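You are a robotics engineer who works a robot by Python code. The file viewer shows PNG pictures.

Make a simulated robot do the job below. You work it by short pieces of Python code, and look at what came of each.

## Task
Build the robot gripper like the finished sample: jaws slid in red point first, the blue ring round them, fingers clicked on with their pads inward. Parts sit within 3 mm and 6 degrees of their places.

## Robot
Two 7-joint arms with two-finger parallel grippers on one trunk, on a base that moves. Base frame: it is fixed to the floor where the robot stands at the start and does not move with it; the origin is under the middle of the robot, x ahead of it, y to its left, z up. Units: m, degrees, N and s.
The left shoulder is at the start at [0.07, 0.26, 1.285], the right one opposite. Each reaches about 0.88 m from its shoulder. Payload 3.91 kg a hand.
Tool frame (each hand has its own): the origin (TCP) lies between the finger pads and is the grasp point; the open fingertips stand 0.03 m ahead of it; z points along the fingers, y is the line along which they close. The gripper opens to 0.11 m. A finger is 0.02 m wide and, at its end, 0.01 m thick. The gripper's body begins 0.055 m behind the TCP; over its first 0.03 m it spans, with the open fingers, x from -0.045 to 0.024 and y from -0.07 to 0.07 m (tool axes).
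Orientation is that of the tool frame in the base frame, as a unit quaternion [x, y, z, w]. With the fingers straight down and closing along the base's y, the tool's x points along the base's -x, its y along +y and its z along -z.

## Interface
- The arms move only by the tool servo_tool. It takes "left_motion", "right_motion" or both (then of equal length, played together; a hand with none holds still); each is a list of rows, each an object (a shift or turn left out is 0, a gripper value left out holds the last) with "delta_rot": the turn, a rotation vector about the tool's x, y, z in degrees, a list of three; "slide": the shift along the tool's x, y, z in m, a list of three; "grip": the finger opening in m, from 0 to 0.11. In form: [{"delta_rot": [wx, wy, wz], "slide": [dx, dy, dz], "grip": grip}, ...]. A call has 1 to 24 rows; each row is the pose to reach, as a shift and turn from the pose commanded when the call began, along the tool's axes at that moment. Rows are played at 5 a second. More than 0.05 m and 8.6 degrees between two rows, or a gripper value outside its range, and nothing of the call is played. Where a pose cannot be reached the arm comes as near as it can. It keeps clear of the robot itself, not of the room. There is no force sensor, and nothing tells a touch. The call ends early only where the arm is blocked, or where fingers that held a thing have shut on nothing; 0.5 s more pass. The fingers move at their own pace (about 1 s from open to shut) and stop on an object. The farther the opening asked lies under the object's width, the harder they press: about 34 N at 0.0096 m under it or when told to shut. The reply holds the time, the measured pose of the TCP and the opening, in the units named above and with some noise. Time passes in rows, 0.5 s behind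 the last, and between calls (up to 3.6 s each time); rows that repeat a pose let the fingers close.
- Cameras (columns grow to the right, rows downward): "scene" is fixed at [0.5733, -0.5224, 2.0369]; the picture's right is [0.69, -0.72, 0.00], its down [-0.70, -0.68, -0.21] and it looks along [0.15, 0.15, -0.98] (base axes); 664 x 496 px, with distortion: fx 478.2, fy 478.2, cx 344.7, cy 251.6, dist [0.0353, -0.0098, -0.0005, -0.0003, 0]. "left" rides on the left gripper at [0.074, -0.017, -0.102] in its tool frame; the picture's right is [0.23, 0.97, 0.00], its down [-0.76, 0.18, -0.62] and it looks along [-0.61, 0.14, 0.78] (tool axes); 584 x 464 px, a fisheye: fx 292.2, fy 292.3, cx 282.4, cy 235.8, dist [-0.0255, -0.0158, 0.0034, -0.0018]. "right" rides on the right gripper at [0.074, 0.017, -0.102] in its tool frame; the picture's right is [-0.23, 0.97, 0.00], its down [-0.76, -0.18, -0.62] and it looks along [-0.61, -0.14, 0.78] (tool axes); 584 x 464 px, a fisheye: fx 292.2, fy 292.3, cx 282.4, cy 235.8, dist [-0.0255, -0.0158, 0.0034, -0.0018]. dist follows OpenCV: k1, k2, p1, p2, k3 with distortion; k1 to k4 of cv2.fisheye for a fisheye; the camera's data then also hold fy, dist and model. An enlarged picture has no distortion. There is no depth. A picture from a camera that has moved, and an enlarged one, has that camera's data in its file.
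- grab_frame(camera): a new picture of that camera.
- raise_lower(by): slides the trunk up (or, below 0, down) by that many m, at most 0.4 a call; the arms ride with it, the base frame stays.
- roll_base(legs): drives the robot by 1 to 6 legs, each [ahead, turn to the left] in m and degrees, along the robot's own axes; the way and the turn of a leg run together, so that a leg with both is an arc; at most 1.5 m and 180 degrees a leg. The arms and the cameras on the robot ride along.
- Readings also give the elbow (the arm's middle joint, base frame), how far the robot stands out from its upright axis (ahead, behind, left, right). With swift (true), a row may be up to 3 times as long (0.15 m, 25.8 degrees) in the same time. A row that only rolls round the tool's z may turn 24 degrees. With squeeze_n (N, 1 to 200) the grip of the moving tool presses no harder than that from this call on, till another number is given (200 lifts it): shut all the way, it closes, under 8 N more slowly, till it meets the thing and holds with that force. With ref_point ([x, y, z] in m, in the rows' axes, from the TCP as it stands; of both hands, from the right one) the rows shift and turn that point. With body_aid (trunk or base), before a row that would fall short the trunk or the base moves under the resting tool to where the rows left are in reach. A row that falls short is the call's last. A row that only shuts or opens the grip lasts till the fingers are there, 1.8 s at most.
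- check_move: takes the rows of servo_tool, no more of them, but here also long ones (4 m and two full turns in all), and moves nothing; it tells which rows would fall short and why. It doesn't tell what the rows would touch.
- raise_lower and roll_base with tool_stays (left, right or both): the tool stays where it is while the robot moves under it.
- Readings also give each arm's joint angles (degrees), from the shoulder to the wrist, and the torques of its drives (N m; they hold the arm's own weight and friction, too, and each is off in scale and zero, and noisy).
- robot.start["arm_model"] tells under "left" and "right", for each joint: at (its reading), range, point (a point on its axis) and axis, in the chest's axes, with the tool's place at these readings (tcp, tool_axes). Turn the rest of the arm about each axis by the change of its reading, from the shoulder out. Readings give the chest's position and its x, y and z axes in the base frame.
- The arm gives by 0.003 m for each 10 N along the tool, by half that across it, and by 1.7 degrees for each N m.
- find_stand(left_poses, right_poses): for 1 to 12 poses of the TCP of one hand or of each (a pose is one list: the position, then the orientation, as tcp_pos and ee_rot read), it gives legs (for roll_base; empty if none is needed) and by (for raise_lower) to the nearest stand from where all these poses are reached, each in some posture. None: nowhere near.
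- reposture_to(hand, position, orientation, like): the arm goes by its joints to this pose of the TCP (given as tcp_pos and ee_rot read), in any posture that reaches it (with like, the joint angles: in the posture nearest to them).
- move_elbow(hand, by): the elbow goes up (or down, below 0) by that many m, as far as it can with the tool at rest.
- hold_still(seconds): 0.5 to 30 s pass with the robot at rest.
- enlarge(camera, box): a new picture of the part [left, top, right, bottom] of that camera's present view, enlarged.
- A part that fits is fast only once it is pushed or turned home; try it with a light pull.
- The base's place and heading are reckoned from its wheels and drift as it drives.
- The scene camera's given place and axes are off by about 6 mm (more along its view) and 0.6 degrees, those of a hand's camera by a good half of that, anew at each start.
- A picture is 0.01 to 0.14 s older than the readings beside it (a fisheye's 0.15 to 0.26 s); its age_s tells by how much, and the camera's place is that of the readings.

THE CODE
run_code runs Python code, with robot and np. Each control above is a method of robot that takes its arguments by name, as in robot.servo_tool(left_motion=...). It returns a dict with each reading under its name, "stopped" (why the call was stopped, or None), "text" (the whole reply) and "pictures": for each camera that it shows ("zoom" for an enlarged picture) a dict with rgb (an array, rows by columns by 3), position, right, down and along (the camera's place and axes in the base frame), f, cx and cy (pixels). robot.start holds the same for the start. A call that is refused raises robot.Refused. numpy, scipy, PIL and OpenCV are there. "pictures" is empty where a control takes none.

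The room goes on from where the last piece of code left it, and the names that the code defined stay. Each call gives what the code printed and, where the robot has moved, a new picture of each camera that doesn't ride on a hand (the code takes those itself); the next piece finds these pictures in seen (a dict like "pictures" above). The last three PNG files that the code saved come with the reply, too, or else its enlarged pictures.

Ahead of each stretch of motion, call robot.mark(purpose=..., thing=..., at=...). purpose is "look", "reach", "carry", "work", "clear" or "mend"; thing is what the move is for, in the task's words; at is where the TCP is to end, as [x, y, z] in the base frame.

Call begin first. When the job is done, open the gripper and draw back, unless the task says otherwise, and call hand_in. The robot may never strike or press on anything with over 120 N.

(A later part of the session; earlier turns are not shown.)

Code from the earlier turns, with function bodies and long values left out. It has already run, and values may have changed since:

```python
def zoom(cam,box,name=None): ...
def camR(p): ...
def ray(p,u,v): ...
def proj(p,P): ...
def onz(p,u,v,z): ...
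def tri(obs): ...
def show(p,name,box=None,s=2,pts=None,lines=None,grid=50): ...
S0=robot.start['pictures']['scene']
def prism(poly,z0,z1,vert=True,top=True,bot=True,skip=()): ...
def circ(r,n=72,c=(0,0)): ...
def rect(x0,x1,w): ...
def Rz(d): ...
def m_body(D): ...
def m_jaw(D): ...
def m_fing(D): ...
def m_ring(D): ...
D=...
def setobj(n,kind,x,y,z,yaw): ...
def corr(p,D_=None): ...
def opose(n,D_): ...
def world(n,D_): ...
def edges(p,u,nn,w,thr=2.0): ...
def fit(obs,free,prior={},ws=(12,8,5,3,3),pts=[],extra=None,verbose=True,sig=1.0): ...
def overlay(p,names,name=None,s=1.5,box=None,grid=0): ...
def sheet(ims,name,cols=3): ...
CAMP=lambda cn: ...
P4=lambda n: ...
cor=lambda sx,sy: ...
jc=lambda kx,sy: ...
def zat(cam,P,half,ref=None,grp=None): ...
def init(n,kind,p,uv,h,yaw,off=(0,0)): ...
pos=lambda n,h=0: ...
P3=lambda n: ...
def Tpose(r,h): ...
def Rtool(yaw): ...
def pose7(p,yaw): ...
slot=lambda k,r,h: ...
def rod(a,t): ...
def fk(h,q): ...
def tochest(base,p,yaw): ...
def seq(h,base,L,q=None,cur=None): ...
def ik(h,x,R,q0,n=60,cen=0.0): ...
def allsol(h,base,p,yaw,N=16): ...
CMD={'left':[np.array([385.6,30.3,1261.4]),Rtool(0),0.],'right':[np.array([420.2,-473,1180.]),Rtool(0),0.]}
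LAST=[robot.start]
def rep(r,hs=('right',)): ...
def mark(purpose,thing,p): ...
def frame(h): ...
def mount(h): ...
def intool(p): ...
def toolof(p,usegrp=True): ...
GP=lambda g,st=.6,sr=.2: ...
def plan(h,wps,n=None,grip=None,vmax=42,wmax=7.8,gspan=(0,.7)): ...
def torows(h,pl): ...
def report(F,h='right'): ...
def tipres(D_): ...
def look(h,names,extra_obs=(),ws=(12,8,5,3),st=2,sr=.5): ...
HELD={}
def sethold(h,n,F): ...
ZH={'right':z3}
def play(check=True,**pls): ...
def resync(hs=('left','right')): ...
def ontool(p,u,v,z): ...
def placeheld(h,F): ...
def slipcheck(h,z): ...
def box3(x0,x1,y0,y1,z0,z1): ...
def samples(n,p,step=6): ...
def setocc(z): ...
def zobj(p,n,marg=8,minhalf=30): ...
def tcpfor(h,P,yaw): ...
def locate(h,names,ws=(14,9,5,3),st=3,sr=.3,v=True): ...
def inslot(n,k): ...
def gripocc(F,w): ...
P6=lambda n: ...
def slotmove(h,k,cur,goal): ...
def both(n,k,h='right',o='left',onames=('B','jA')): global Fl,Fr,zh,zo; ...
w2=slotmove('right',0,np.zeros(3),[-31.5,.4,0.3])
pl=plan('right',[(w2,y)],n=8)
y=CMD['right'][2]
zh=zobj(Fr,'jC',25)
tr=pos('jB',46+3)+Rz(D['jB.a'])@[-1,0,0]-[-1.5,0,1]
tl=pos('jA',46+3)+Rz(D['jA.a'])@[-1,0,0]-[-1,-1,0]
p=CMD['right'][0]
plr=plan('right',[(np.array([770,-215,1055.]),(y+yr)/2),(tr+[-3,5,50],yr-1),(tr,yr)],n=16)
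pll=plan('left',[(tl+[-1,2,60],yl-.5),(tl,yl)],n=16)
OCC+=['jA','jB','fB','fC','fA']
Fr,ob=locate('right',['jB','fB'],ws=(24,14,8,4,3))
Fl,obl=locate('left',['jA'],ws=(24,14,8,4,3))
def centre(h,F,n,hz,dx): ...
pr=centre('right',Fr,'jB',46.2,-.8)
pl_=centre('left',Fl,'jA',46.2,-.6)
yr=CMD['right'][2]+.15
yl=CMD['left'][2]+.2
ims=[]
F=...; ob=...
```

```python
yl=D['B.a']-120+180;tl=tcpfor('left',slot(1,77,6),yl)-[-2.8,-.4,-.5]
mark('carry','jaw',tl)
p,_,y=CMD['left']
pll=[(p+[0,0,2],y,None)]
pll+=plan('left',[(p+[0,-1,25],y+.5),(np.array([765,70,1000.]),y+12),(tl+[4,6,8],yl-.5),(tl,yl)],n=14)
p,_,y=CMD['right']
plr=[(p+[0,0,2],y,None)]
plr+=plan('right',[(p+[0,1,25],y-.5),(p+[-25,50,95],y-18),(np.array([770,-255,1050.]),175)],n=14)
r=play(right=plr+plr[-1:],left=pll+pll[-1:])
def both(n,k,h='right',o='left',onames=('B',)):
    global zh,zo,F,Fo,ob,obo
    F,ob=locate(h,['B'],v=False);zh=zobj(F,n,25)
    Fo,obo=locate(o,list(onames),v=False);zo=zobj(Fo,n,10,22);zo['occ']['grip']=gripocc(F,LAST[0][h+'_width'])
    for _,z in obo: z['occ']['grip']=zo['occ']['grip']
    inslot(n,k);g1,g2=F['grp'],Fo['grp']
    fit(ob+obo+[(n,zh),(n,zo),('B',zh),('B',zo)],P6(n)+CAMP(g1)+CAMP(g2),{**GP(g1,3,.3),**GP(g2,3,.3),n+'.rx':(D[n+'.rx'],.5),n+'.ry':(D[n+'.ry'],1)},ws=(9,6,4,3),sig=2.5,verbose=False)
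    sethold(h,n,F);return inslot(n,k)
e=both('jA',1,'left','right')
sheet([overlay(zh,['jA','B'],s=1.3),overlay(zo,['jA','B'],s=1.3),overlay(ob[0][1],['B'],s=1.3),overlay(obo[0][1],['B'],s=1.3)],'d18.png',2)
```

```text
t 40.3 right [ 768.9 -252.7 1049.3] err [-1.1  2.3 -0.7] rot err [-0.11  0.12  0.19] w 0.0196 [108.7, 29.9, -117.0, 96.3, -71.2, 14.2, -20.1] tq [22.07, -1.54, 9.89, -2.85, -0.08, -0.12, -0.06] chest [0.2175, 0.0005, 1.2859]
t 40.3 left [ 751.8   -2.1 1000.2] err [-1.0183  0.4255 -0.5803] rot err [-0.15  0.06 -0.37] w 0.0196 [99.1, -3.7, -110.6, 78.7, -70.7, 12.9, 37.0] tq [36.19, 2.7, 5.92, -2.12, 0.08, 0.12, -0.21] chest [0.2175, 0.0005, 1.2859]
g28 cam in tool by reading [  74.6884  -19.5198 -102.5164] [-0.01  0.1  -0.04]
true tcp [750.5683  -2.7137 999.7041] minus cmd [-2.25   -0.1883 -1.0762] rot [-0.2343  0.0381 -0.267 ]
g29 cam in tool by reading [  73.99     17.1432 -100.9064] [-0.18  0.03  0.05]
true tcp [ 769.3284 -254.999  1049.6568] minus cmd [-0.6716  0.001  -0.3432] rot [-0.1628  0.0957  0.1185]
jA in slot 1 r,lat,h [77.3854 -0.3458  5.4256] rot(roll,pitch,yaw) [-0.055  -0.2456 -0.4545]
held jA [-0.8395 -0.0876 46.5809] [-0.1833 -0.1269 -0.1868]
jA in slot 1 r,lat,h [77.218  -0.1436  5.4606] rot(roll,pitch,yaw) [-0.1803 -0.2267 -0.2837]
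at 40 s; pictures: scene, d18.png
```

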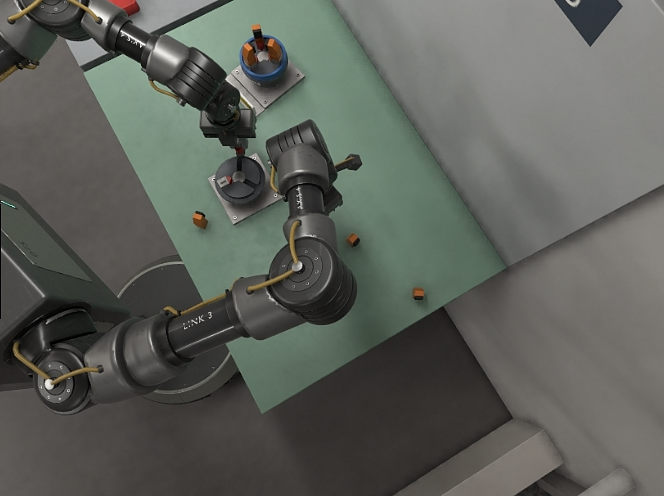

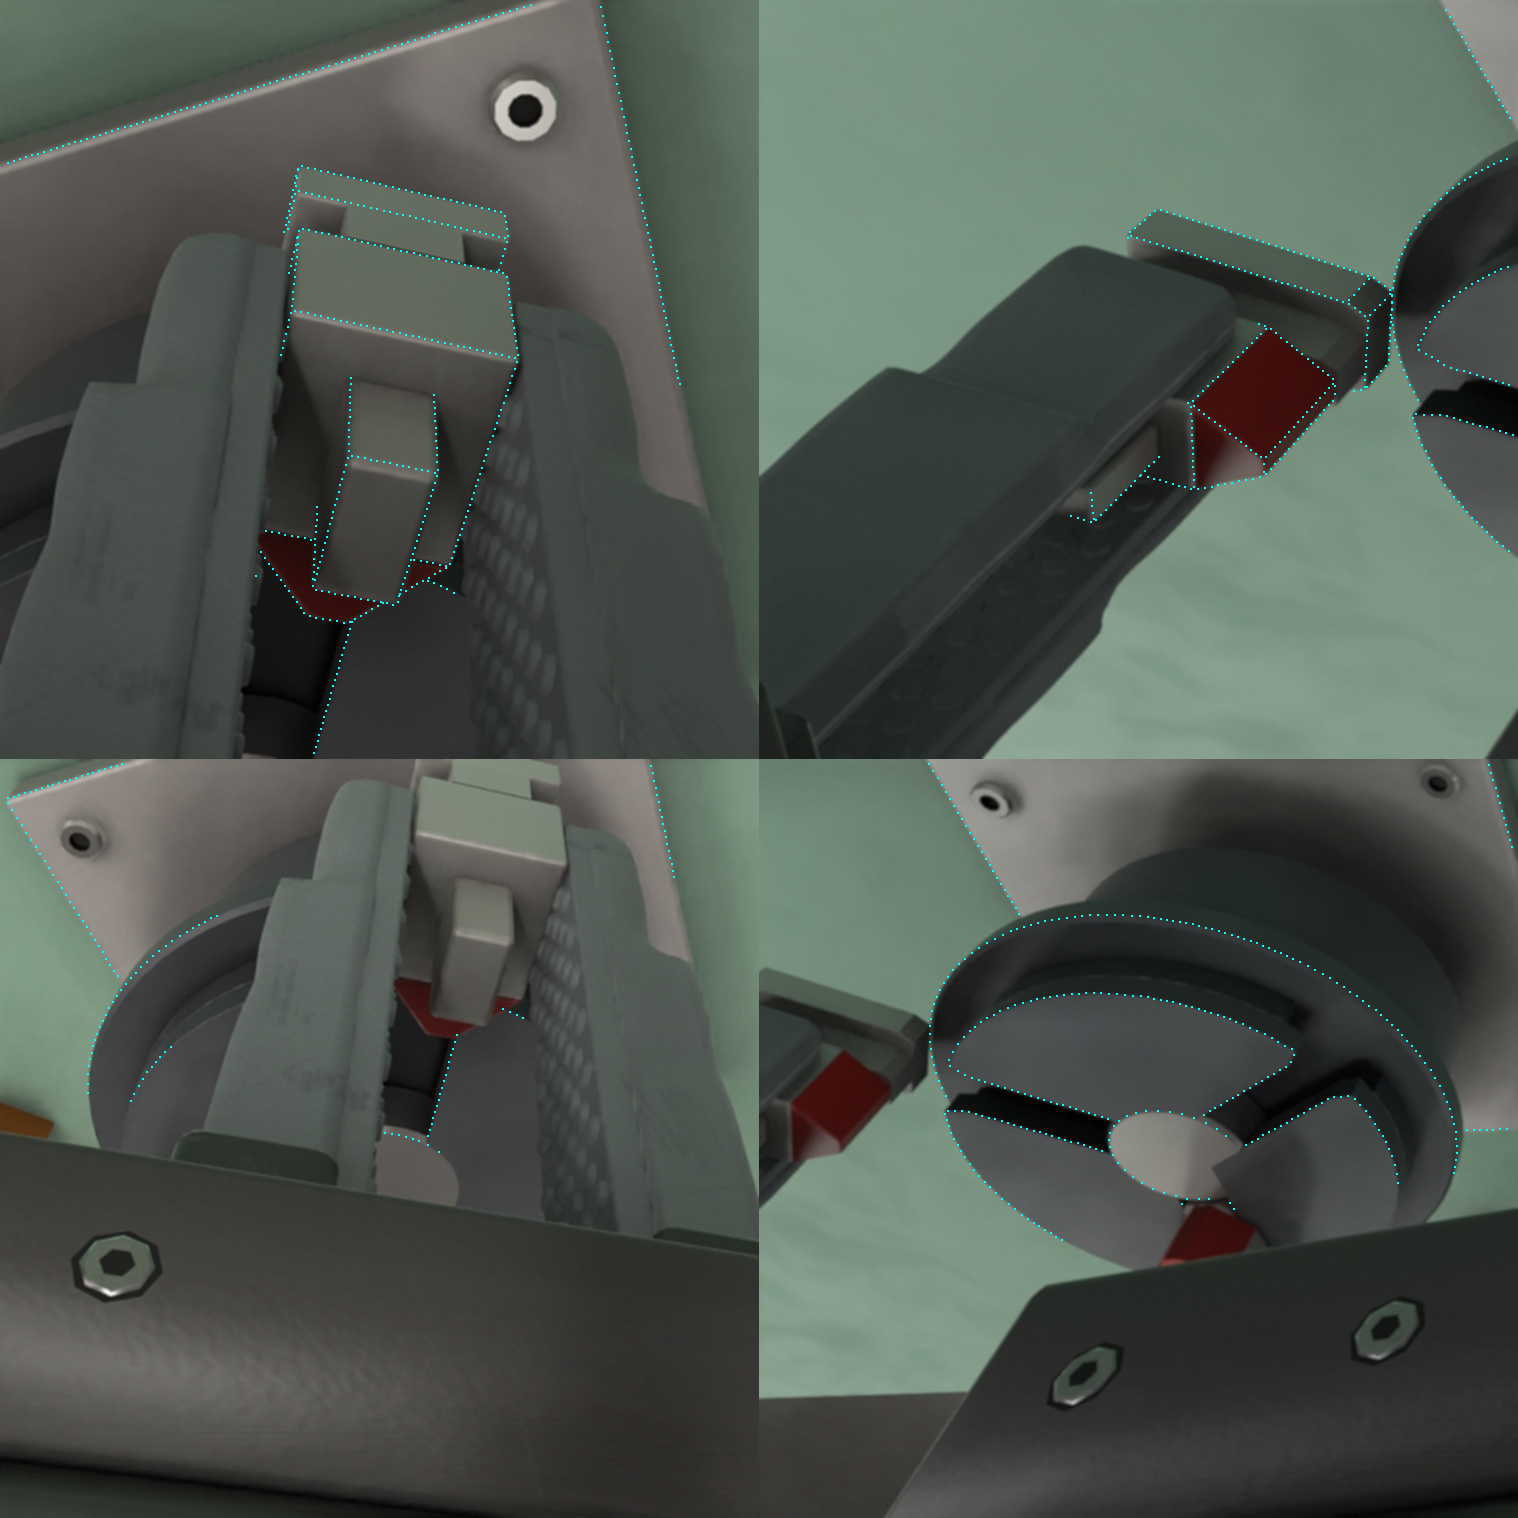

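```python
mark('work','jaw',tcpfor('left',slot(1,36,0),yl))
y=CMD['left'][2]+.25
pl=plan('left',[(slotmove('left',1,e,[75.5,0,2]),y),(slotmove('left',1,e,[73,0,0]),y),(slotmove('left',1,e,[64,0,0]),y)],n=7)
r=play(left=pl)
e=both('jA',1,'left','right')
sheet([overlay(zh,['jA','B'],s=1.3),overlay(zo,['jA','B'],s=1.3)],'d19.png',2)
```

```text
t 41.9 left [742.   -9.6 996.7] err [-1.2934  2.0912  1.3803] rot err [-0.06 -0.15  0.04] w 0.0196 [98.5, -4.9, -110.1, 79.0, -71.0, 12.0, 39.0] tq [27.61, -0.72, 6.14, 0.03, 1.26, 0.56, -0.22] chest [0.2164, 0.0019, 1.2852]
g30 cam in tool by reading [  73.1679  -17.6472 -101.267 ] [ 0.   -0.02 -0.11]
true tcp [742.5393 -11.9638 995.3623] minus cmd [-0.7541 -0.2726  0.0426] rot [-0.0125 -0.0349  0.0976]
g31 cam in tool by reading [  74.4977   18.405  -100.9047] [-0.09  0.04 -0.03]
true tcp [ 769.4884 -255.3435 1049.83  ] minus cmd [-0.5116 -0.3435 -0.17  ] rot [-0.168   0.096   0.1755]
jA in slot 1 r,lat,h [65.0184 -1.2571  1.0179] rot(roll,pitch,yaw) [-0.1496 -0.1113  0.1609]
held jA [-0.8315 -0.1372 46.6509] [-0.2332  0.0114 -0.2524]
jA in slot 1 r,lat,h [65.159  -1.0922  0.9769] rot(roll,pitch,yaw) [-0.3165  0.0808  0.2037]
at 42 s; pictures: scene, d19.png
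```

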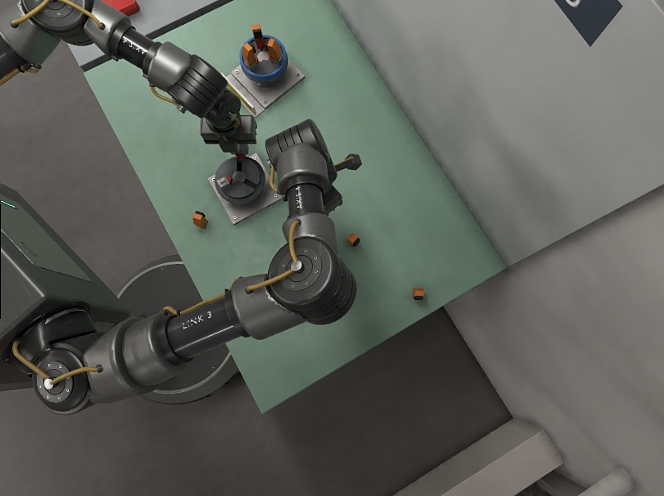

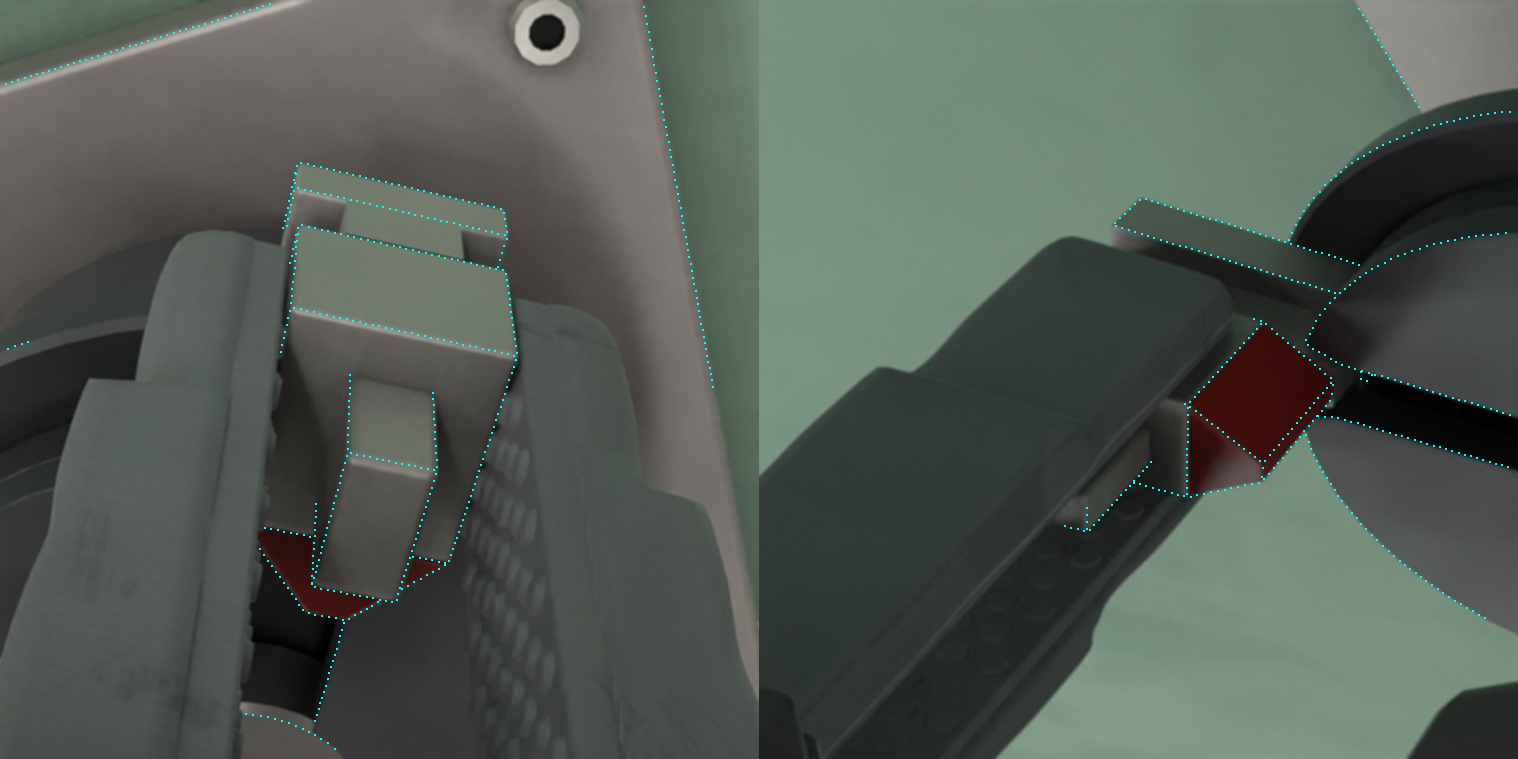

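```python
y=CMD['left'][2]-.1;z0=np.zeros(3)
pl=plan('left',[(slotmove('left',1,z0,[-2.5,.9,.5]),y),(slotmove('left',1,z0,[-29.5,1.0,.5]),y)],n=8)
r=play(left=pl)
e=both('jA',1,'left','right')
sheet([overlay(zh,['jA','B'],s=1.3),overlay(zo,['jA','B'],s=1.3)],'d20.png',2)
```

```text
t 43.8 left [721.4 -29.8 996.2] err [-0.1591  1.863   0.3803] rot err [ 0.04 -0.11 -0.  ] w 0.0196 [98.1, -7.0, -108.6, 81.2, -72.0, 10.8, 43.0] tq [29.65, -0.01, 6.99, -1.25, 1.67, 0.48, -0.17] chest [0.2167, 0.0022, 1.2851]
g32 cam in tool by reading [  74.6077  -19.4465 -103.177 ] [-0.02  0.18 -0.2 ]
true tcp [722.5674 -30.4755 996.173 ] minus cmd [1.0083 1.1875 0.3533] rot [-0.4554  0.4131  0.212 ]
g33 cam in tool by reading [  74.3981   18.4134 -100.9045] [-0.09  0.06 -0.03]
true tcp [ 769.4446 -254.7555 1049.7757] minus cmd [-0.5554  0.2445 -0.2243] rot [-0.1822  0.0916  0.2354]
jA in slot 1 r,lat,h [37.2936 -0.4049  1.7705] rot(roll,pitch,yaw) [-0.1976 -0.6031  0.1094]
held jA [-0.8475 -0.0236 47.3014] [-0.34    0.8142  0.2076]
jA in slot 1 r,lat,h [37.5688 -0.05    1.0006] rot(roll,pitch,yaw) [-0.0381 -0.0489  0.6462]
at 44 s; pictures: scene, d20.png
```

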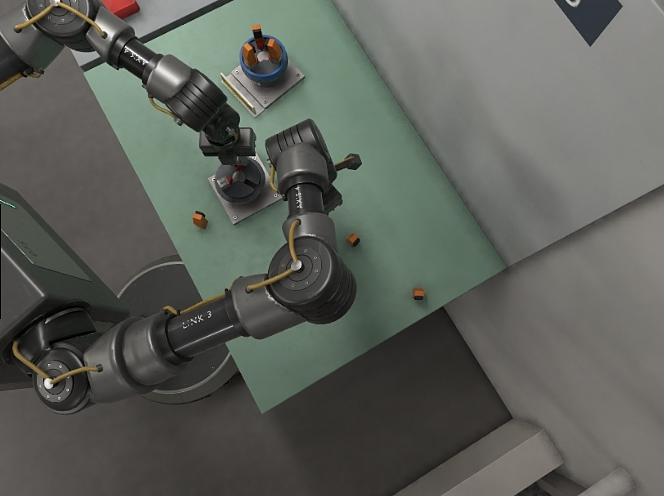

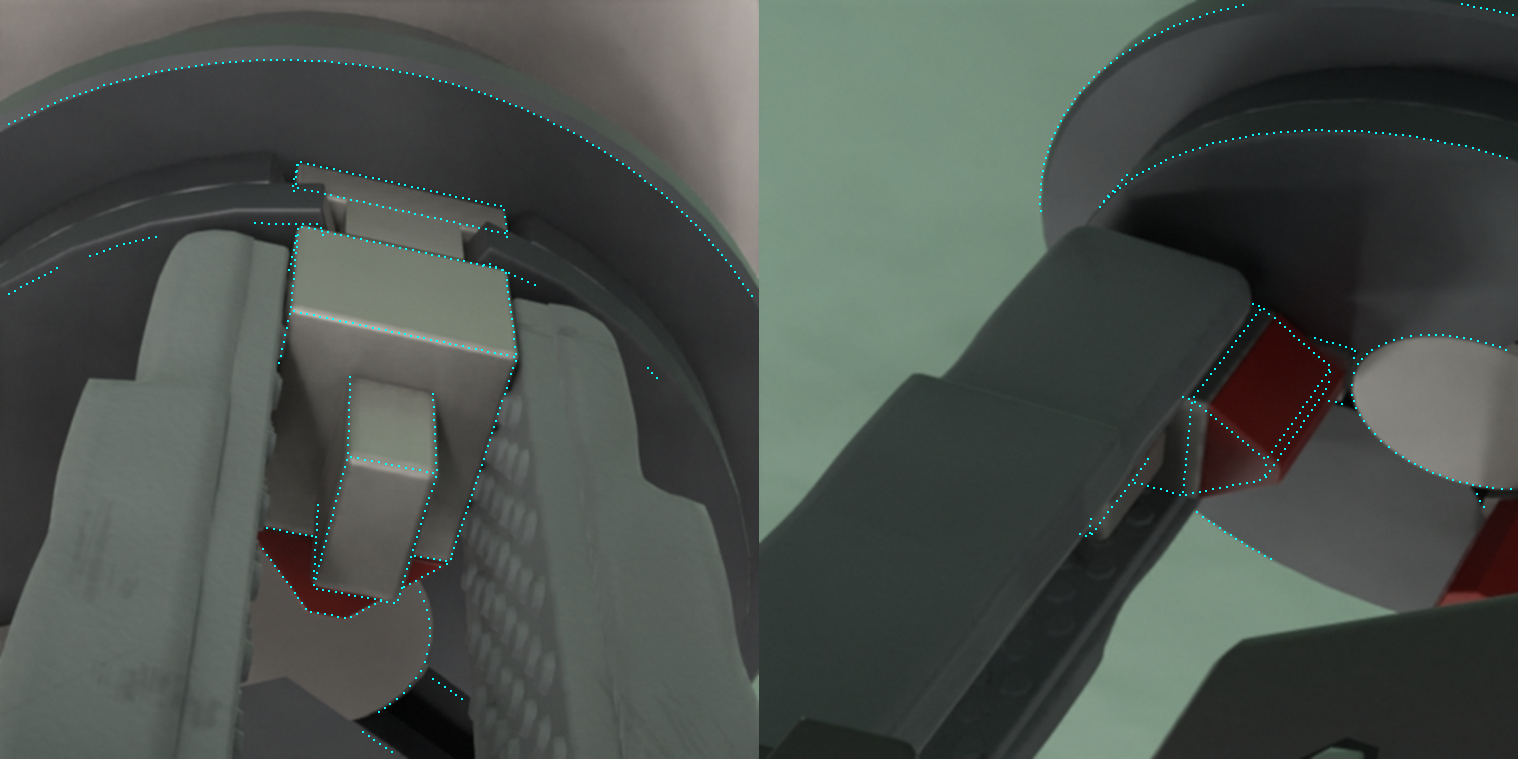

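```python
setobj('jA','jaw',*slot(1,36,.9),D['B.a']+60)
fit([('jA',zo)],['jA.x','jA.y'],ws=(6,4,3));e=inslot('jA',1)
im0=overlay(zo,['jA','B'],s=1.3)
assert e[0]<36.9
y=CMD['left'][2];p=slotmove('left',1,z0,[.4,0,.6])
mark('clear','jaw',[610,165,1100])
CMDsave=CMD['left'];CMD['left']=[p,CMDsave[1],y]
pl=[(p,y,.04)]*3+plan('left',[(p+[0,0,45],y),(np.array([690,40,1080.]),218),(np.array([615,165,1100.]),207)],n=11);CMD['left']=CMDsave
r=play(left=pl);del HELD['left']
yr=D['B.a']-60;tr=tcpfor('right',slot(2,77,6),yr)-[-2,0,0]
mark('carry','jaw',tr)
pl=plan('right',[(tr+[4,-14,10],yr+5),(tr,yr)],n=12)
r=play(right=pl+pl[-1:])
e=both('jB',2,'right','left')
sheet([overlay(zh,['jB','B'],s=1.3),overlay(zo,['jB','B'],s=1.3),overlay(ob[0][1],['B'],s=1.3),overlay(obo[0][1],['B','jA','jC'],s=1.3)],'d21.png',2)
```

```text
jA.x=720.35(0.03), jA.y=-32.16(0.05)
[('jA', 'right', 149, 0.35)]
jA in slot 1 r,lat,h [35.8617 -0.1506  0.9   ] rot(roll,pitch,yaw) [0. 0. 0.]
t 47.4 left [ 614.8  166.  1098.8] err [-0.2  1.  -1.2] rot err [ 0.25 -0.06  0.07] w 0.0394 [117.7, 24.0, -109.4, 132.1, -67.9, 13.7, 43.2] tq [25.94, -0.11, 5.51, -2.03, 0.05, 0.11, -0.15] chest [0.2163, 0.001, 1.2859]
t 50.5 right [ 715.3 -128.1  998. ] err [-0.7574  4.6627 -1.8418] rot err [-0.02  0.16  0.02] w 0.0196 [101.8, 16.9, -113.2, 104.3, -68.2, 6.3, 71.9] tq [22.28, 0.04, 10.29, -2.29, 0.0, -0.07, -0.1] chest [0.2174, 0.0004, 1.2838]
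g34 cam in tool by reading [  74.827    17.9484 -101.8768] [-0.06 -0.16 -0.04]
true tcp [ 713.5905 -131.4791  999.2868] minus cmd [-2.4669  1.2836 -0.555 ] rot [ 0.067  -0.185  -0.1482]
g35 cam in tool by reading [  73.7052  -17.9631 -101.1588] [-0.07  0.13 -0.2 ]
true tcp [ 613.1044  164.4058 1098.4949] minus cmd [-1.8956 -0.5942 -1.5051] rot [0.3778 0.0566 0.2352]
jB in slot 2 r,lat,h [75.6262  0.03    5.4462] rot(roll,pitch,yaw) [ 0.242   0.5354 -0.3954]
held jB [-1.2614  0.0208 46.3285] [0.4965 0.5382 0.155 ]
jB in slot 2 r,lat,h [75.2562  0.1176  4.9125] rot(roll,pitch,yaw) [0.0434 0.4158 0.1936]
at 51 s; pictures: scene, d21.png
```

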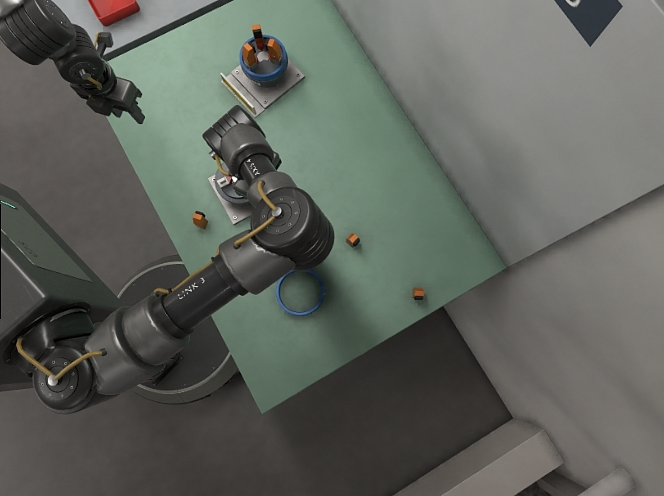

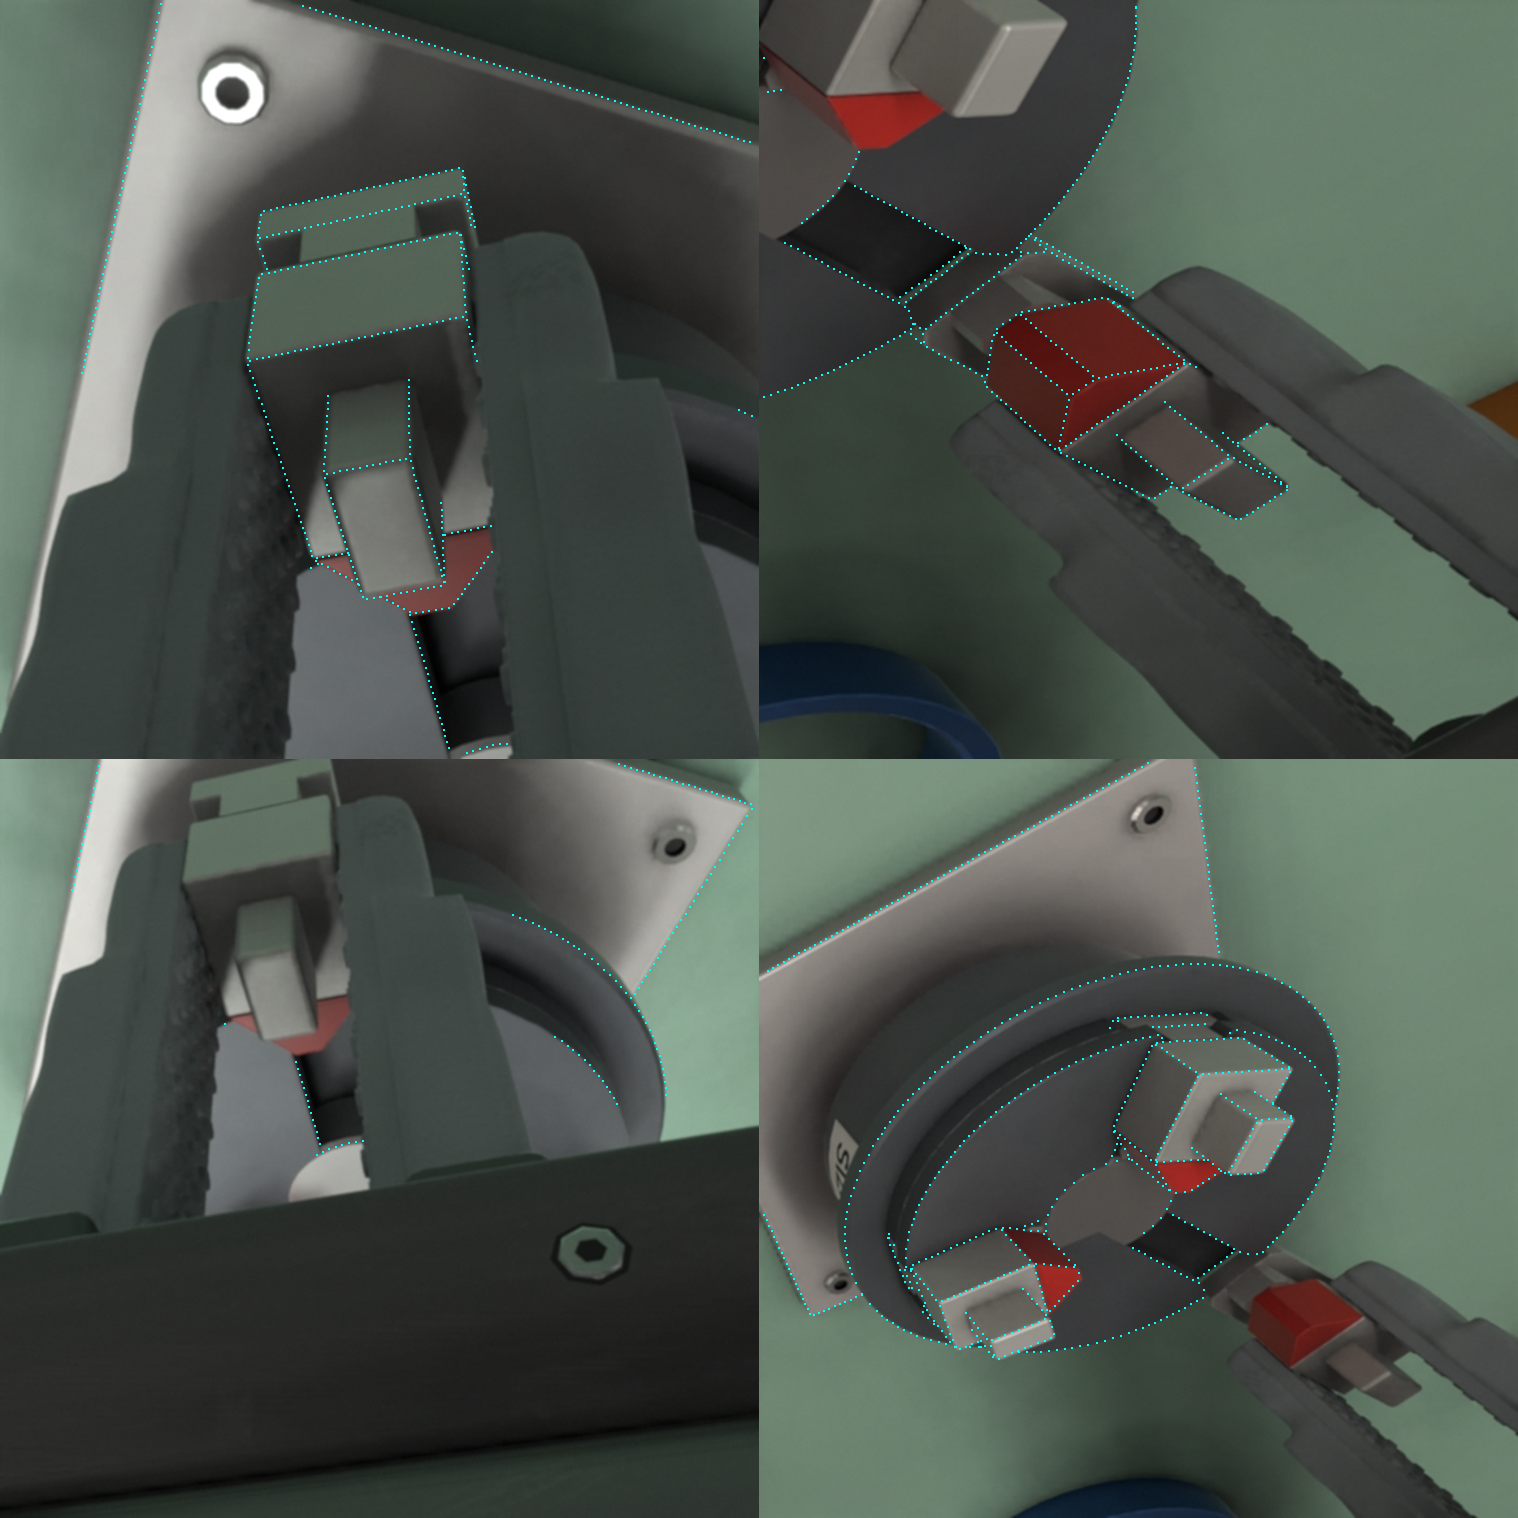

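```python
mark('work','jaw',tcpfor('right',slot(2,36,0),yr))
y=CMD['right'][2]
pl=plan('right',[(slotmove('right',2,e,[74.8,0,2]),y),(slotmove('right',2,e,[73,0,0.1]),y),(slotmove('right',2,e,[64,0,0.1]),y)],n=7)
r=play(right=pl)
e=both('jB',2,'right','left')
sheet([overlay(zh,['jB','B'],s=1.3),overlay(zo,['jB','B'],s=1.3)],'d22.png',2)
```

```text
t 52.3 right [ 711.1 -121.5  994.9] err [-2.0212  0.3956 -0.1294] rot err [-0.09  0.07  0.02] w 0.0196 [101.2, 15.9, -113.0, 104.2, -68.2, 5.7, 72.8] tq [21.08, -0.35, 9.5, -2.34, 0.08, -0.07, -0.07] chest [0.2173, 0.0007, 1.2839]
g36 cam in tool by reading [  74.1624   17.8149 -100.8813] [-0.14 -0.15 -0.01]
true tcp [ 710.5616 -124.3222  995.6235] minus cmd [-2.5595 -2.4266  0.5941] rot [ 0.0511 -0.1586 -0.1647]
g37 cam in tool by reading [  73.6161  -18.0086 -101.1588] [-0.08  0.14 -0.2 ]
true tcp [ 613.144   164.4522 1098.5793] minus cmd [-1.856  -0.5478 -1.4207] rot [0.3685 0.0696 0.2336]
jB in slot 2 r,lat,h [67.6956 -1.332   1.5321] rot(roll,pitch,yaw) [ 0.3309  0.528  -0.009 ]
held jB [-1.1802  0.0852 46.1849] [0.5176 0.5212 0.166 ]
jB in slot 2 r,lat,h [67.5756 -1.1365  1.0696] rot(roll,pitch,yaw) [0.1412 0.4633 0.1391]
at 52 s; pictures: scene, d22.png
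```

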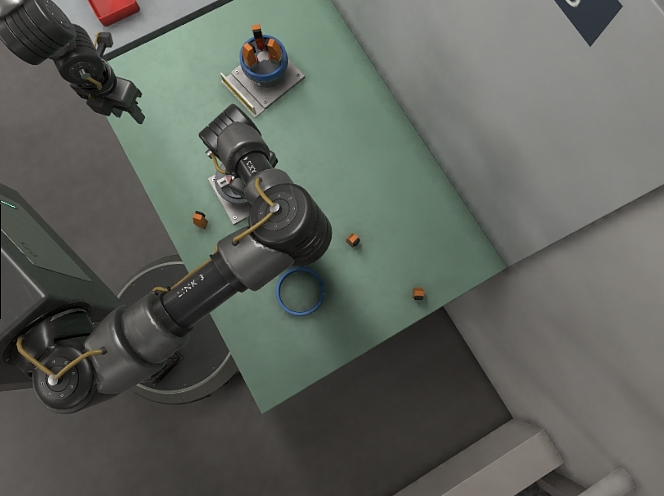

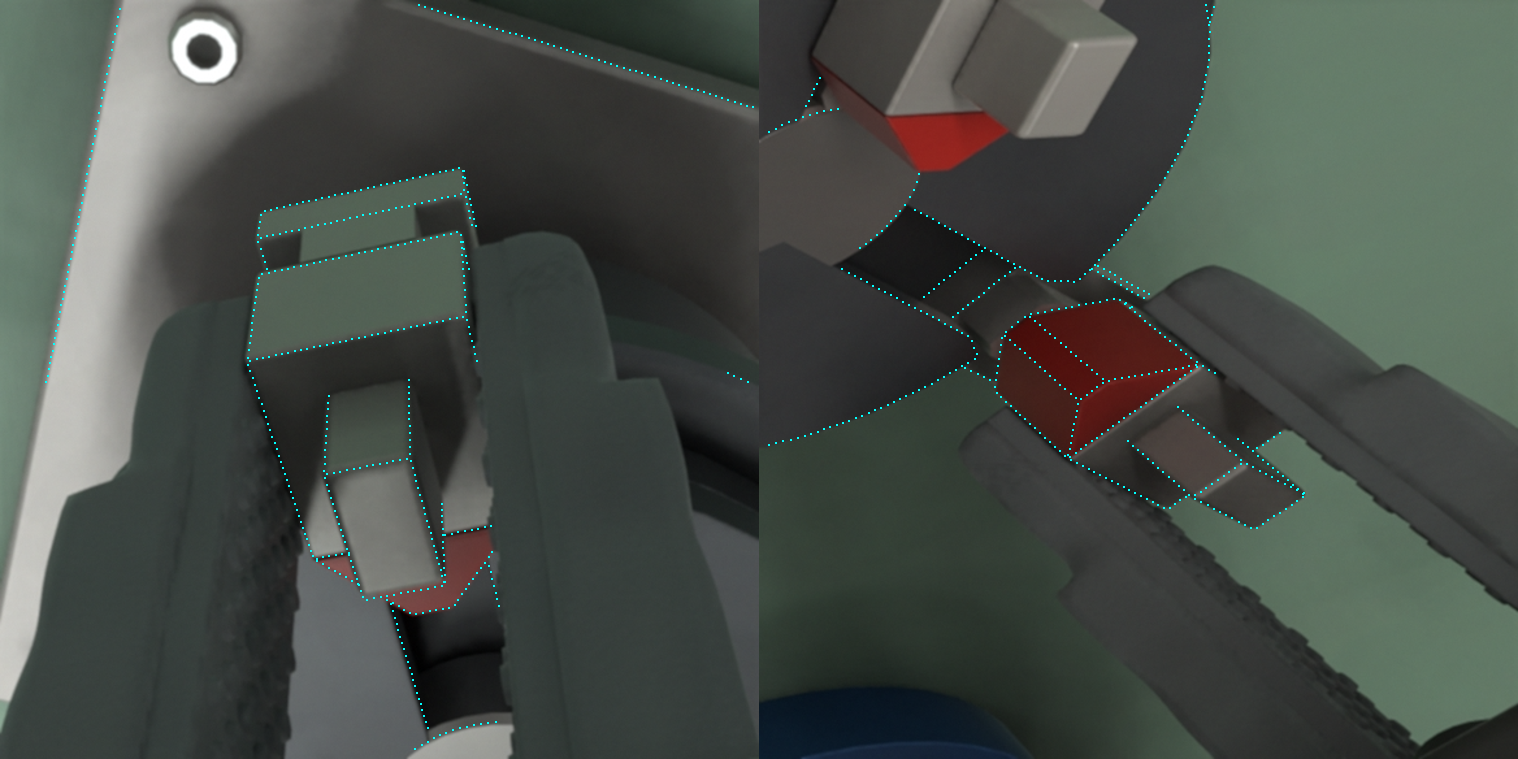

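```python
pl=plan('right',[(slotmove('right',2,z0,[-3,1.0,-.4]),y),(slotmove('right',2,z0,[-31.8,1.0,-.4]),y)],n=8)
r=play(right=pl)
Fo,obo=locate('left',['B'],v=False)
setobj('jB','jaw',*slot(2,36,.9),D['B.a']-60)
zo=zobj(Fo,'jB',10,22)
hb=HELD.pop('right');F,ob=locate('right',['B'],v=False);HELD['right']=hb
zh=zobj(F,'jB',25);zo['occ']['grip']=gripocc(F,.0196)
fit([('jB',zo),('jB',zh)],['jB.x','jB.y'],ws=(16,10,6,4,3));e=inslot('jB',2)
sheet([overlay(zh,['jB','B'],s=1.3),overlay(zo,['jB','B'],s=1.3)],'d23.png',2)
```

```text
t 53.9 right [705.2 -90.9 995.6] err [-0.9155 -0.0392  0.9706] rot err [-0.27  0.21  0.02] w 0.0196 [100.5, 11.8, -111.6, 102.8, -69.0, 6.0, 75.9] tq [21.43, -1.46, 11.14, -1.28, 1.02, -0.34, 0.01] chest [0.217, 0.0004, 1.2839]
g38 cam in tool by reading [  73.6165  -18.0092 -101.2588] [-0.05  0.14 -0.2 ]
true tcp [ 612.6875  164.3112 1098.8478] minus cmd [-2.3125 -0.6888 -1.1522] rot [0.3725 0.0298 0.2233]
g39 cam in tool by reading [ 74.0654  18.2481 -99.8433] [-0.09 -0.11 -0.04]
true tcp [705.3219 -95.6347 995.7272] minus cmd [-0.7936 -4.7739  1.0979] rot [ 0.2216  0.1708 -0.0885]
jB.x=705.01(0.01), jB.y=-93.84(0.02)
[('jB', 'left', 173, 1.56), ('jB', 'right', 282, 1.08)]
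jB in slot 2 r,lat,h [38.0618  0.8228  0.9   ] rot(roll,pitch,yaw) [0. 0. 0.]
at 54 s; pictures: scene, d23.png
```

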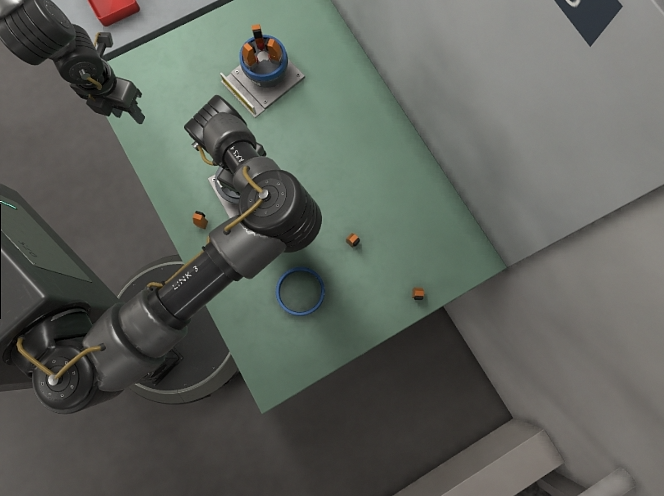

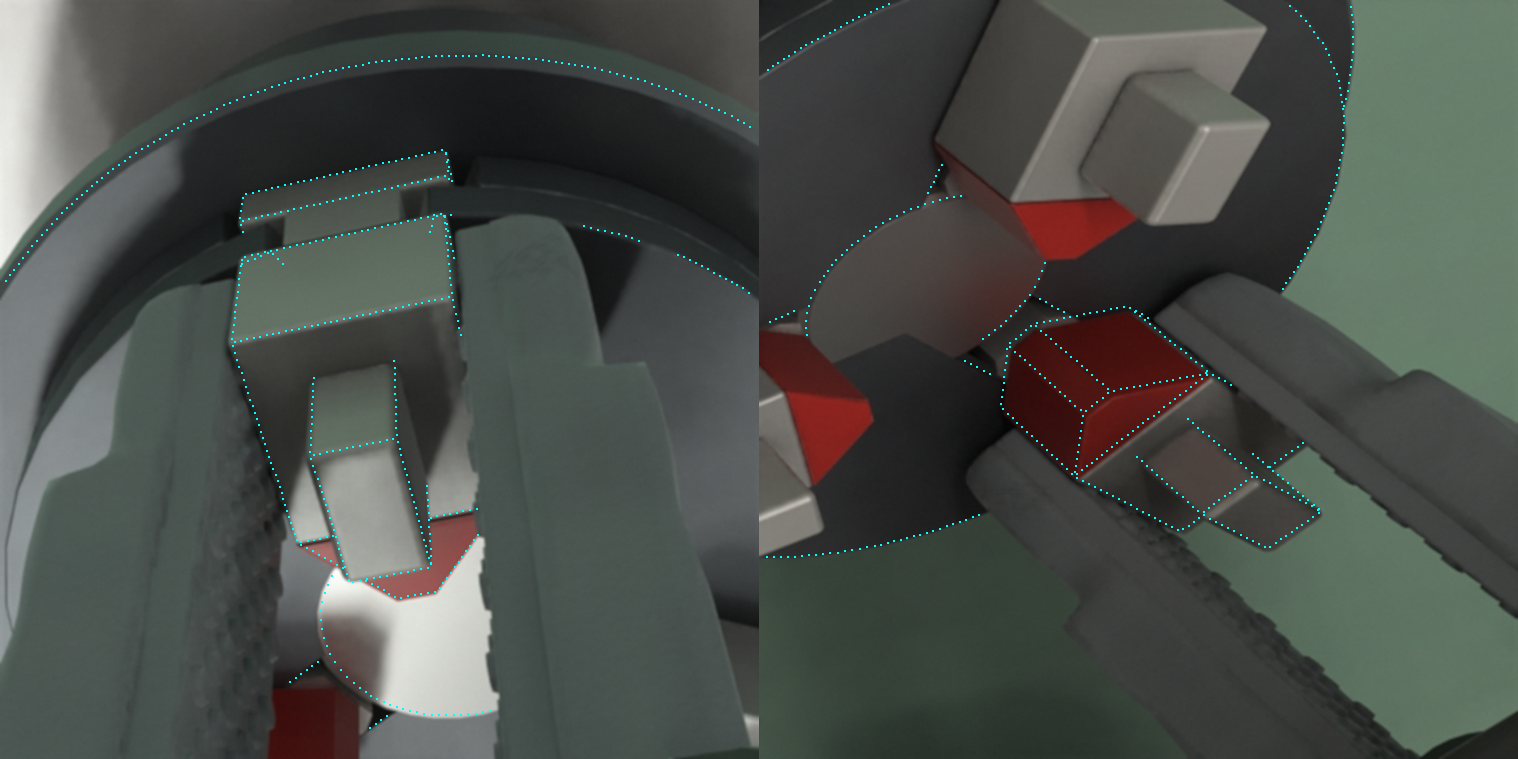

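```python
pl=[(slotmove('right',2,z0,[-1.5,-.4,.1]),y,None),(slotmove('right',2,z0,[-2.8,-.6,.2]),y,None)]
r=play(right=pl)
Fo,obo=locate('left',['B'],v=False)
setobj('jB','jaw',*slot(2,36,.9),D['B.a']-60)
zo=zobj(Fo,'jB',10,22)
hb=HELD.pop('right');F,ob=locate('right',['B'],v=False);HELD['right']=hb
zh=zobj(F,'jB',25);zo['occ']['grip']=gripocc(F,.0196)
fit([('jB',zo),('jB',zh)],['jB.x','jB.y'],ws=(16,10,6,4,3));e=inslot('jB',2)
sheet([overlay(zh,['jB','B'],s=1.3),overlay(zo,['jB','B'],s=1.3)],'d24.png',2)
```

```text
t 54.6 right [704.9 -90.7 995.7] err [ 0.0674 -2.3993  0.8706] rot err [-0.46 -0.22 -0.14] w 0.0196 [100.6, 11.4, -111.5, 103.1, -69.4, 5.6, 76.6] tq [20.45, -3.53, 12.92, -0.03, 2.33, 0.76, -0.06] chest [0.2168, 0.0003, 1.2855]
g40 cam in tool by reading [  74.0453  -17.8497 -101.7257] [ 0.05  0.18 -0.05]
true tcp [ 612.7507  163.7451 1098.5662] minus cmd [-2.2493 -1.2549 -1.4338] rot [0.4316 0.0618 0.2244]
g41 cam in tool by reading [  73.8258   18.5258 -100.5887] [-0.09 -0.03 -0.08]
true tcp [704.8473 -93.9843 995.6001] minus cmd [ 0.0147 -5.6836  0.7708] rot [ 0.0135  0.0146 -0.165 ]
jB.x=704.56(0.01), jB.y=-92.36(0.02)
[('jB', 'left', 187, 1.19), ('jB', 'right', 260, 0.9)]
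jB in slot 2 r,lat,h [36.5156  0.7596  0.9   ] rot(roll,pitch,yaw) [0. 0. 0.]
at 55 s; pictures: scene, d24.png
```

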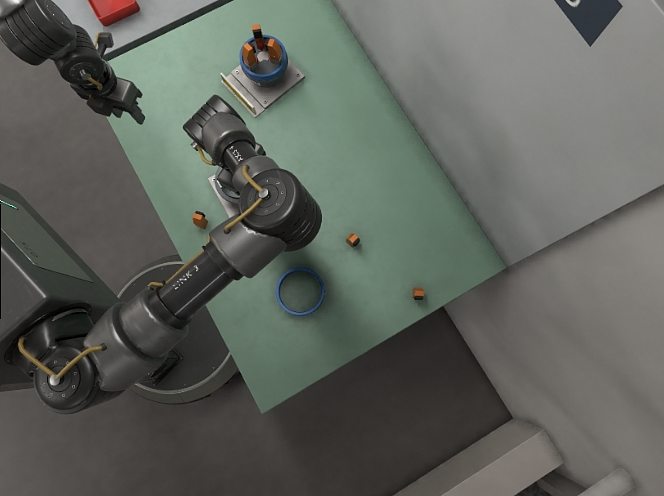

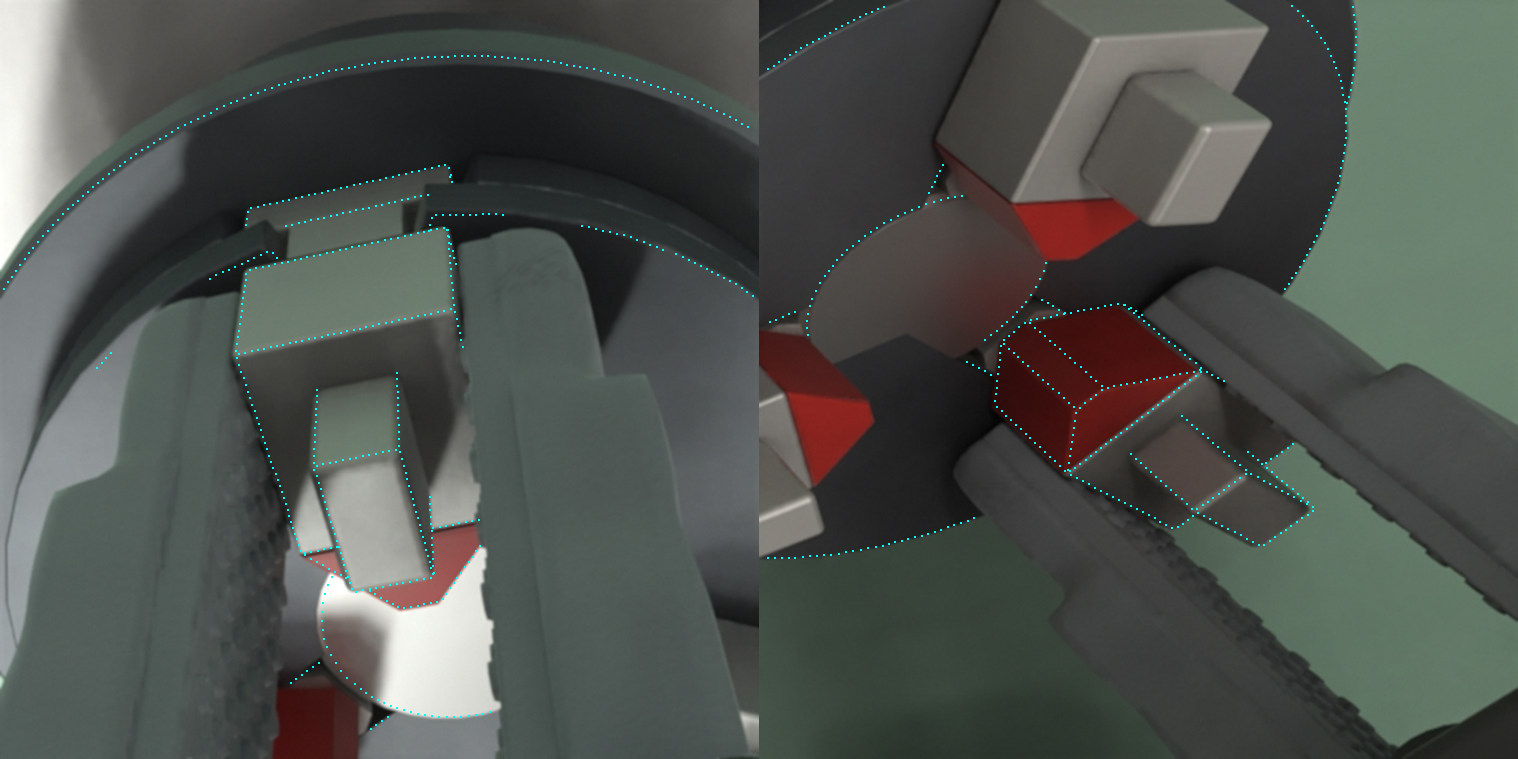

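```python
def planfrom(h,p,y,*a,**k):
    s=CMD[h];CMD[h]=[np.array(p),s[1],y]
    try: return plan(h,*a,**k)
    finally: CMD[h]=s
y=CMD['right'][2];p=slotmove('right',2,z0,[1.6,-.3,.6])
mark('clear','jaw',p+[0,0,48])
r=play(check=False,right=[(p,y,.034)]*3+[(p+[0,0,dz],y,.034) for dz in (4,20,38,48)]);del HELD['right']
yr=120.;tr=pos('ring',39+2.5)+Rz(yr+90)@[54.2,0,0]-[-2,-.5,0]
mark('reach','blue ring',tr)
pl=plan('right',[(np.array([650,-230,1035.]),112),(tr+[2,5,45],yr),(tr,yr)],n=13,grip=.024)
r=play(right=pl+pl[-1:])
Fo,obo=locate('left',['B'],v=False);zs_=zat('scene',pos('B',20),40,S0)
for n,k in (('jC',0),('jA',1),('jB',2)):
    z=zobj(Fo,n,10,22);setocc(zs_);fit([(n,z),(n,zs_)],P3(n),ws=(8,5,3),verbose=False);inslot(n,k)
F,ob=locate('right',['ring'],ws=(20,12,8,4,3));Rt,tt=toolof(F);print('ring in tool',Rt.T@(pos('ring')-tt))
sheet([show(F,None,s=1.3,grid=0),overlay(ob[0][1],['ring'],s=1.3),overlay(zs_,['B','jA','jB','jC'],s=1.3),overlay(obo[0][1],['jA','jB','jC'],s=1.3)],'d25.png',2)
```

```text
t 56.4 right [ 701.1  -87.4 1042.7] err [-3.8434  2.5248 -0.7294] rot err [-0.16 -0.02  0.43] w 0.0349 [106.9, 11.9, -110.8, 105.5, -69.3, 11.5, 78.0] tq [20.8, 0.62, 9.0, -2.66, 0.05, 0.0, -0.07] chest [0.2174, 0.0012, 1.2844]
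t 59.6 right [ 561.9 -370.9  921.3] err [-1.5692 -0.5884  1.5147] rot err [ 0.21  0.14 -0.1 ] w 0.0258 [95.6, 60.0, -124.7, 131.4, -64.8, -16.9, 37.1] tq [13.42, -0.4, 7.77, 1.12, -0.02, -0.13, 0.01] chest [0.2169, 0.0013, 1.2856]
g42 cam in tool by reading [  75.3474  -16.4563 -101.8276] [ 0.05  0.   -0.09]
true tcp [ 612.562   164.8289 1098.7105] minus cmd [-2.438  -0.1711 -1.2895] rot [0.3542 0.0342 0.1911]
jC in slot 0 r,lat,h [36.2041 -0.0104  0.8   ] rot(roll,pitch,yaw) [0.     0.     0.1355]
jA in slot 1 r,lat,h [35.8744 -0.2422  0.9   ] rot(roll,pitch,yaw) [0.     0.     0.5323]
jB in slot 2 r,lat,h [36.3015  0.3187  0.9   ] rot(roll,pitch,yaw) [0.     0.     0.3974]
g43 cam in tool by reading [  75.0647   17.1495 -101.3313] [ 0.03 -0.11  0.06]
g43.tx=-1.88(0.67), g43.ty=-2.07(0.31), g43.tz=-0.84(0.40), g43.rx=0.15(0.14), g43.ry=-0.01(0.17), g43.rz=-0.03(0.28)
[('ring', 'right', 376, 0.32)]
true tcp [ 560.8009 -373.6128  919.9321] minus cmd [-2.6683 -3.3012  0.1468] rot [ 0.3488  0.0827 -0.2522]
ring in tool [ -2.0889 -56.0953  41.7601]
at 60 s; pictures: scene, d25.png
```

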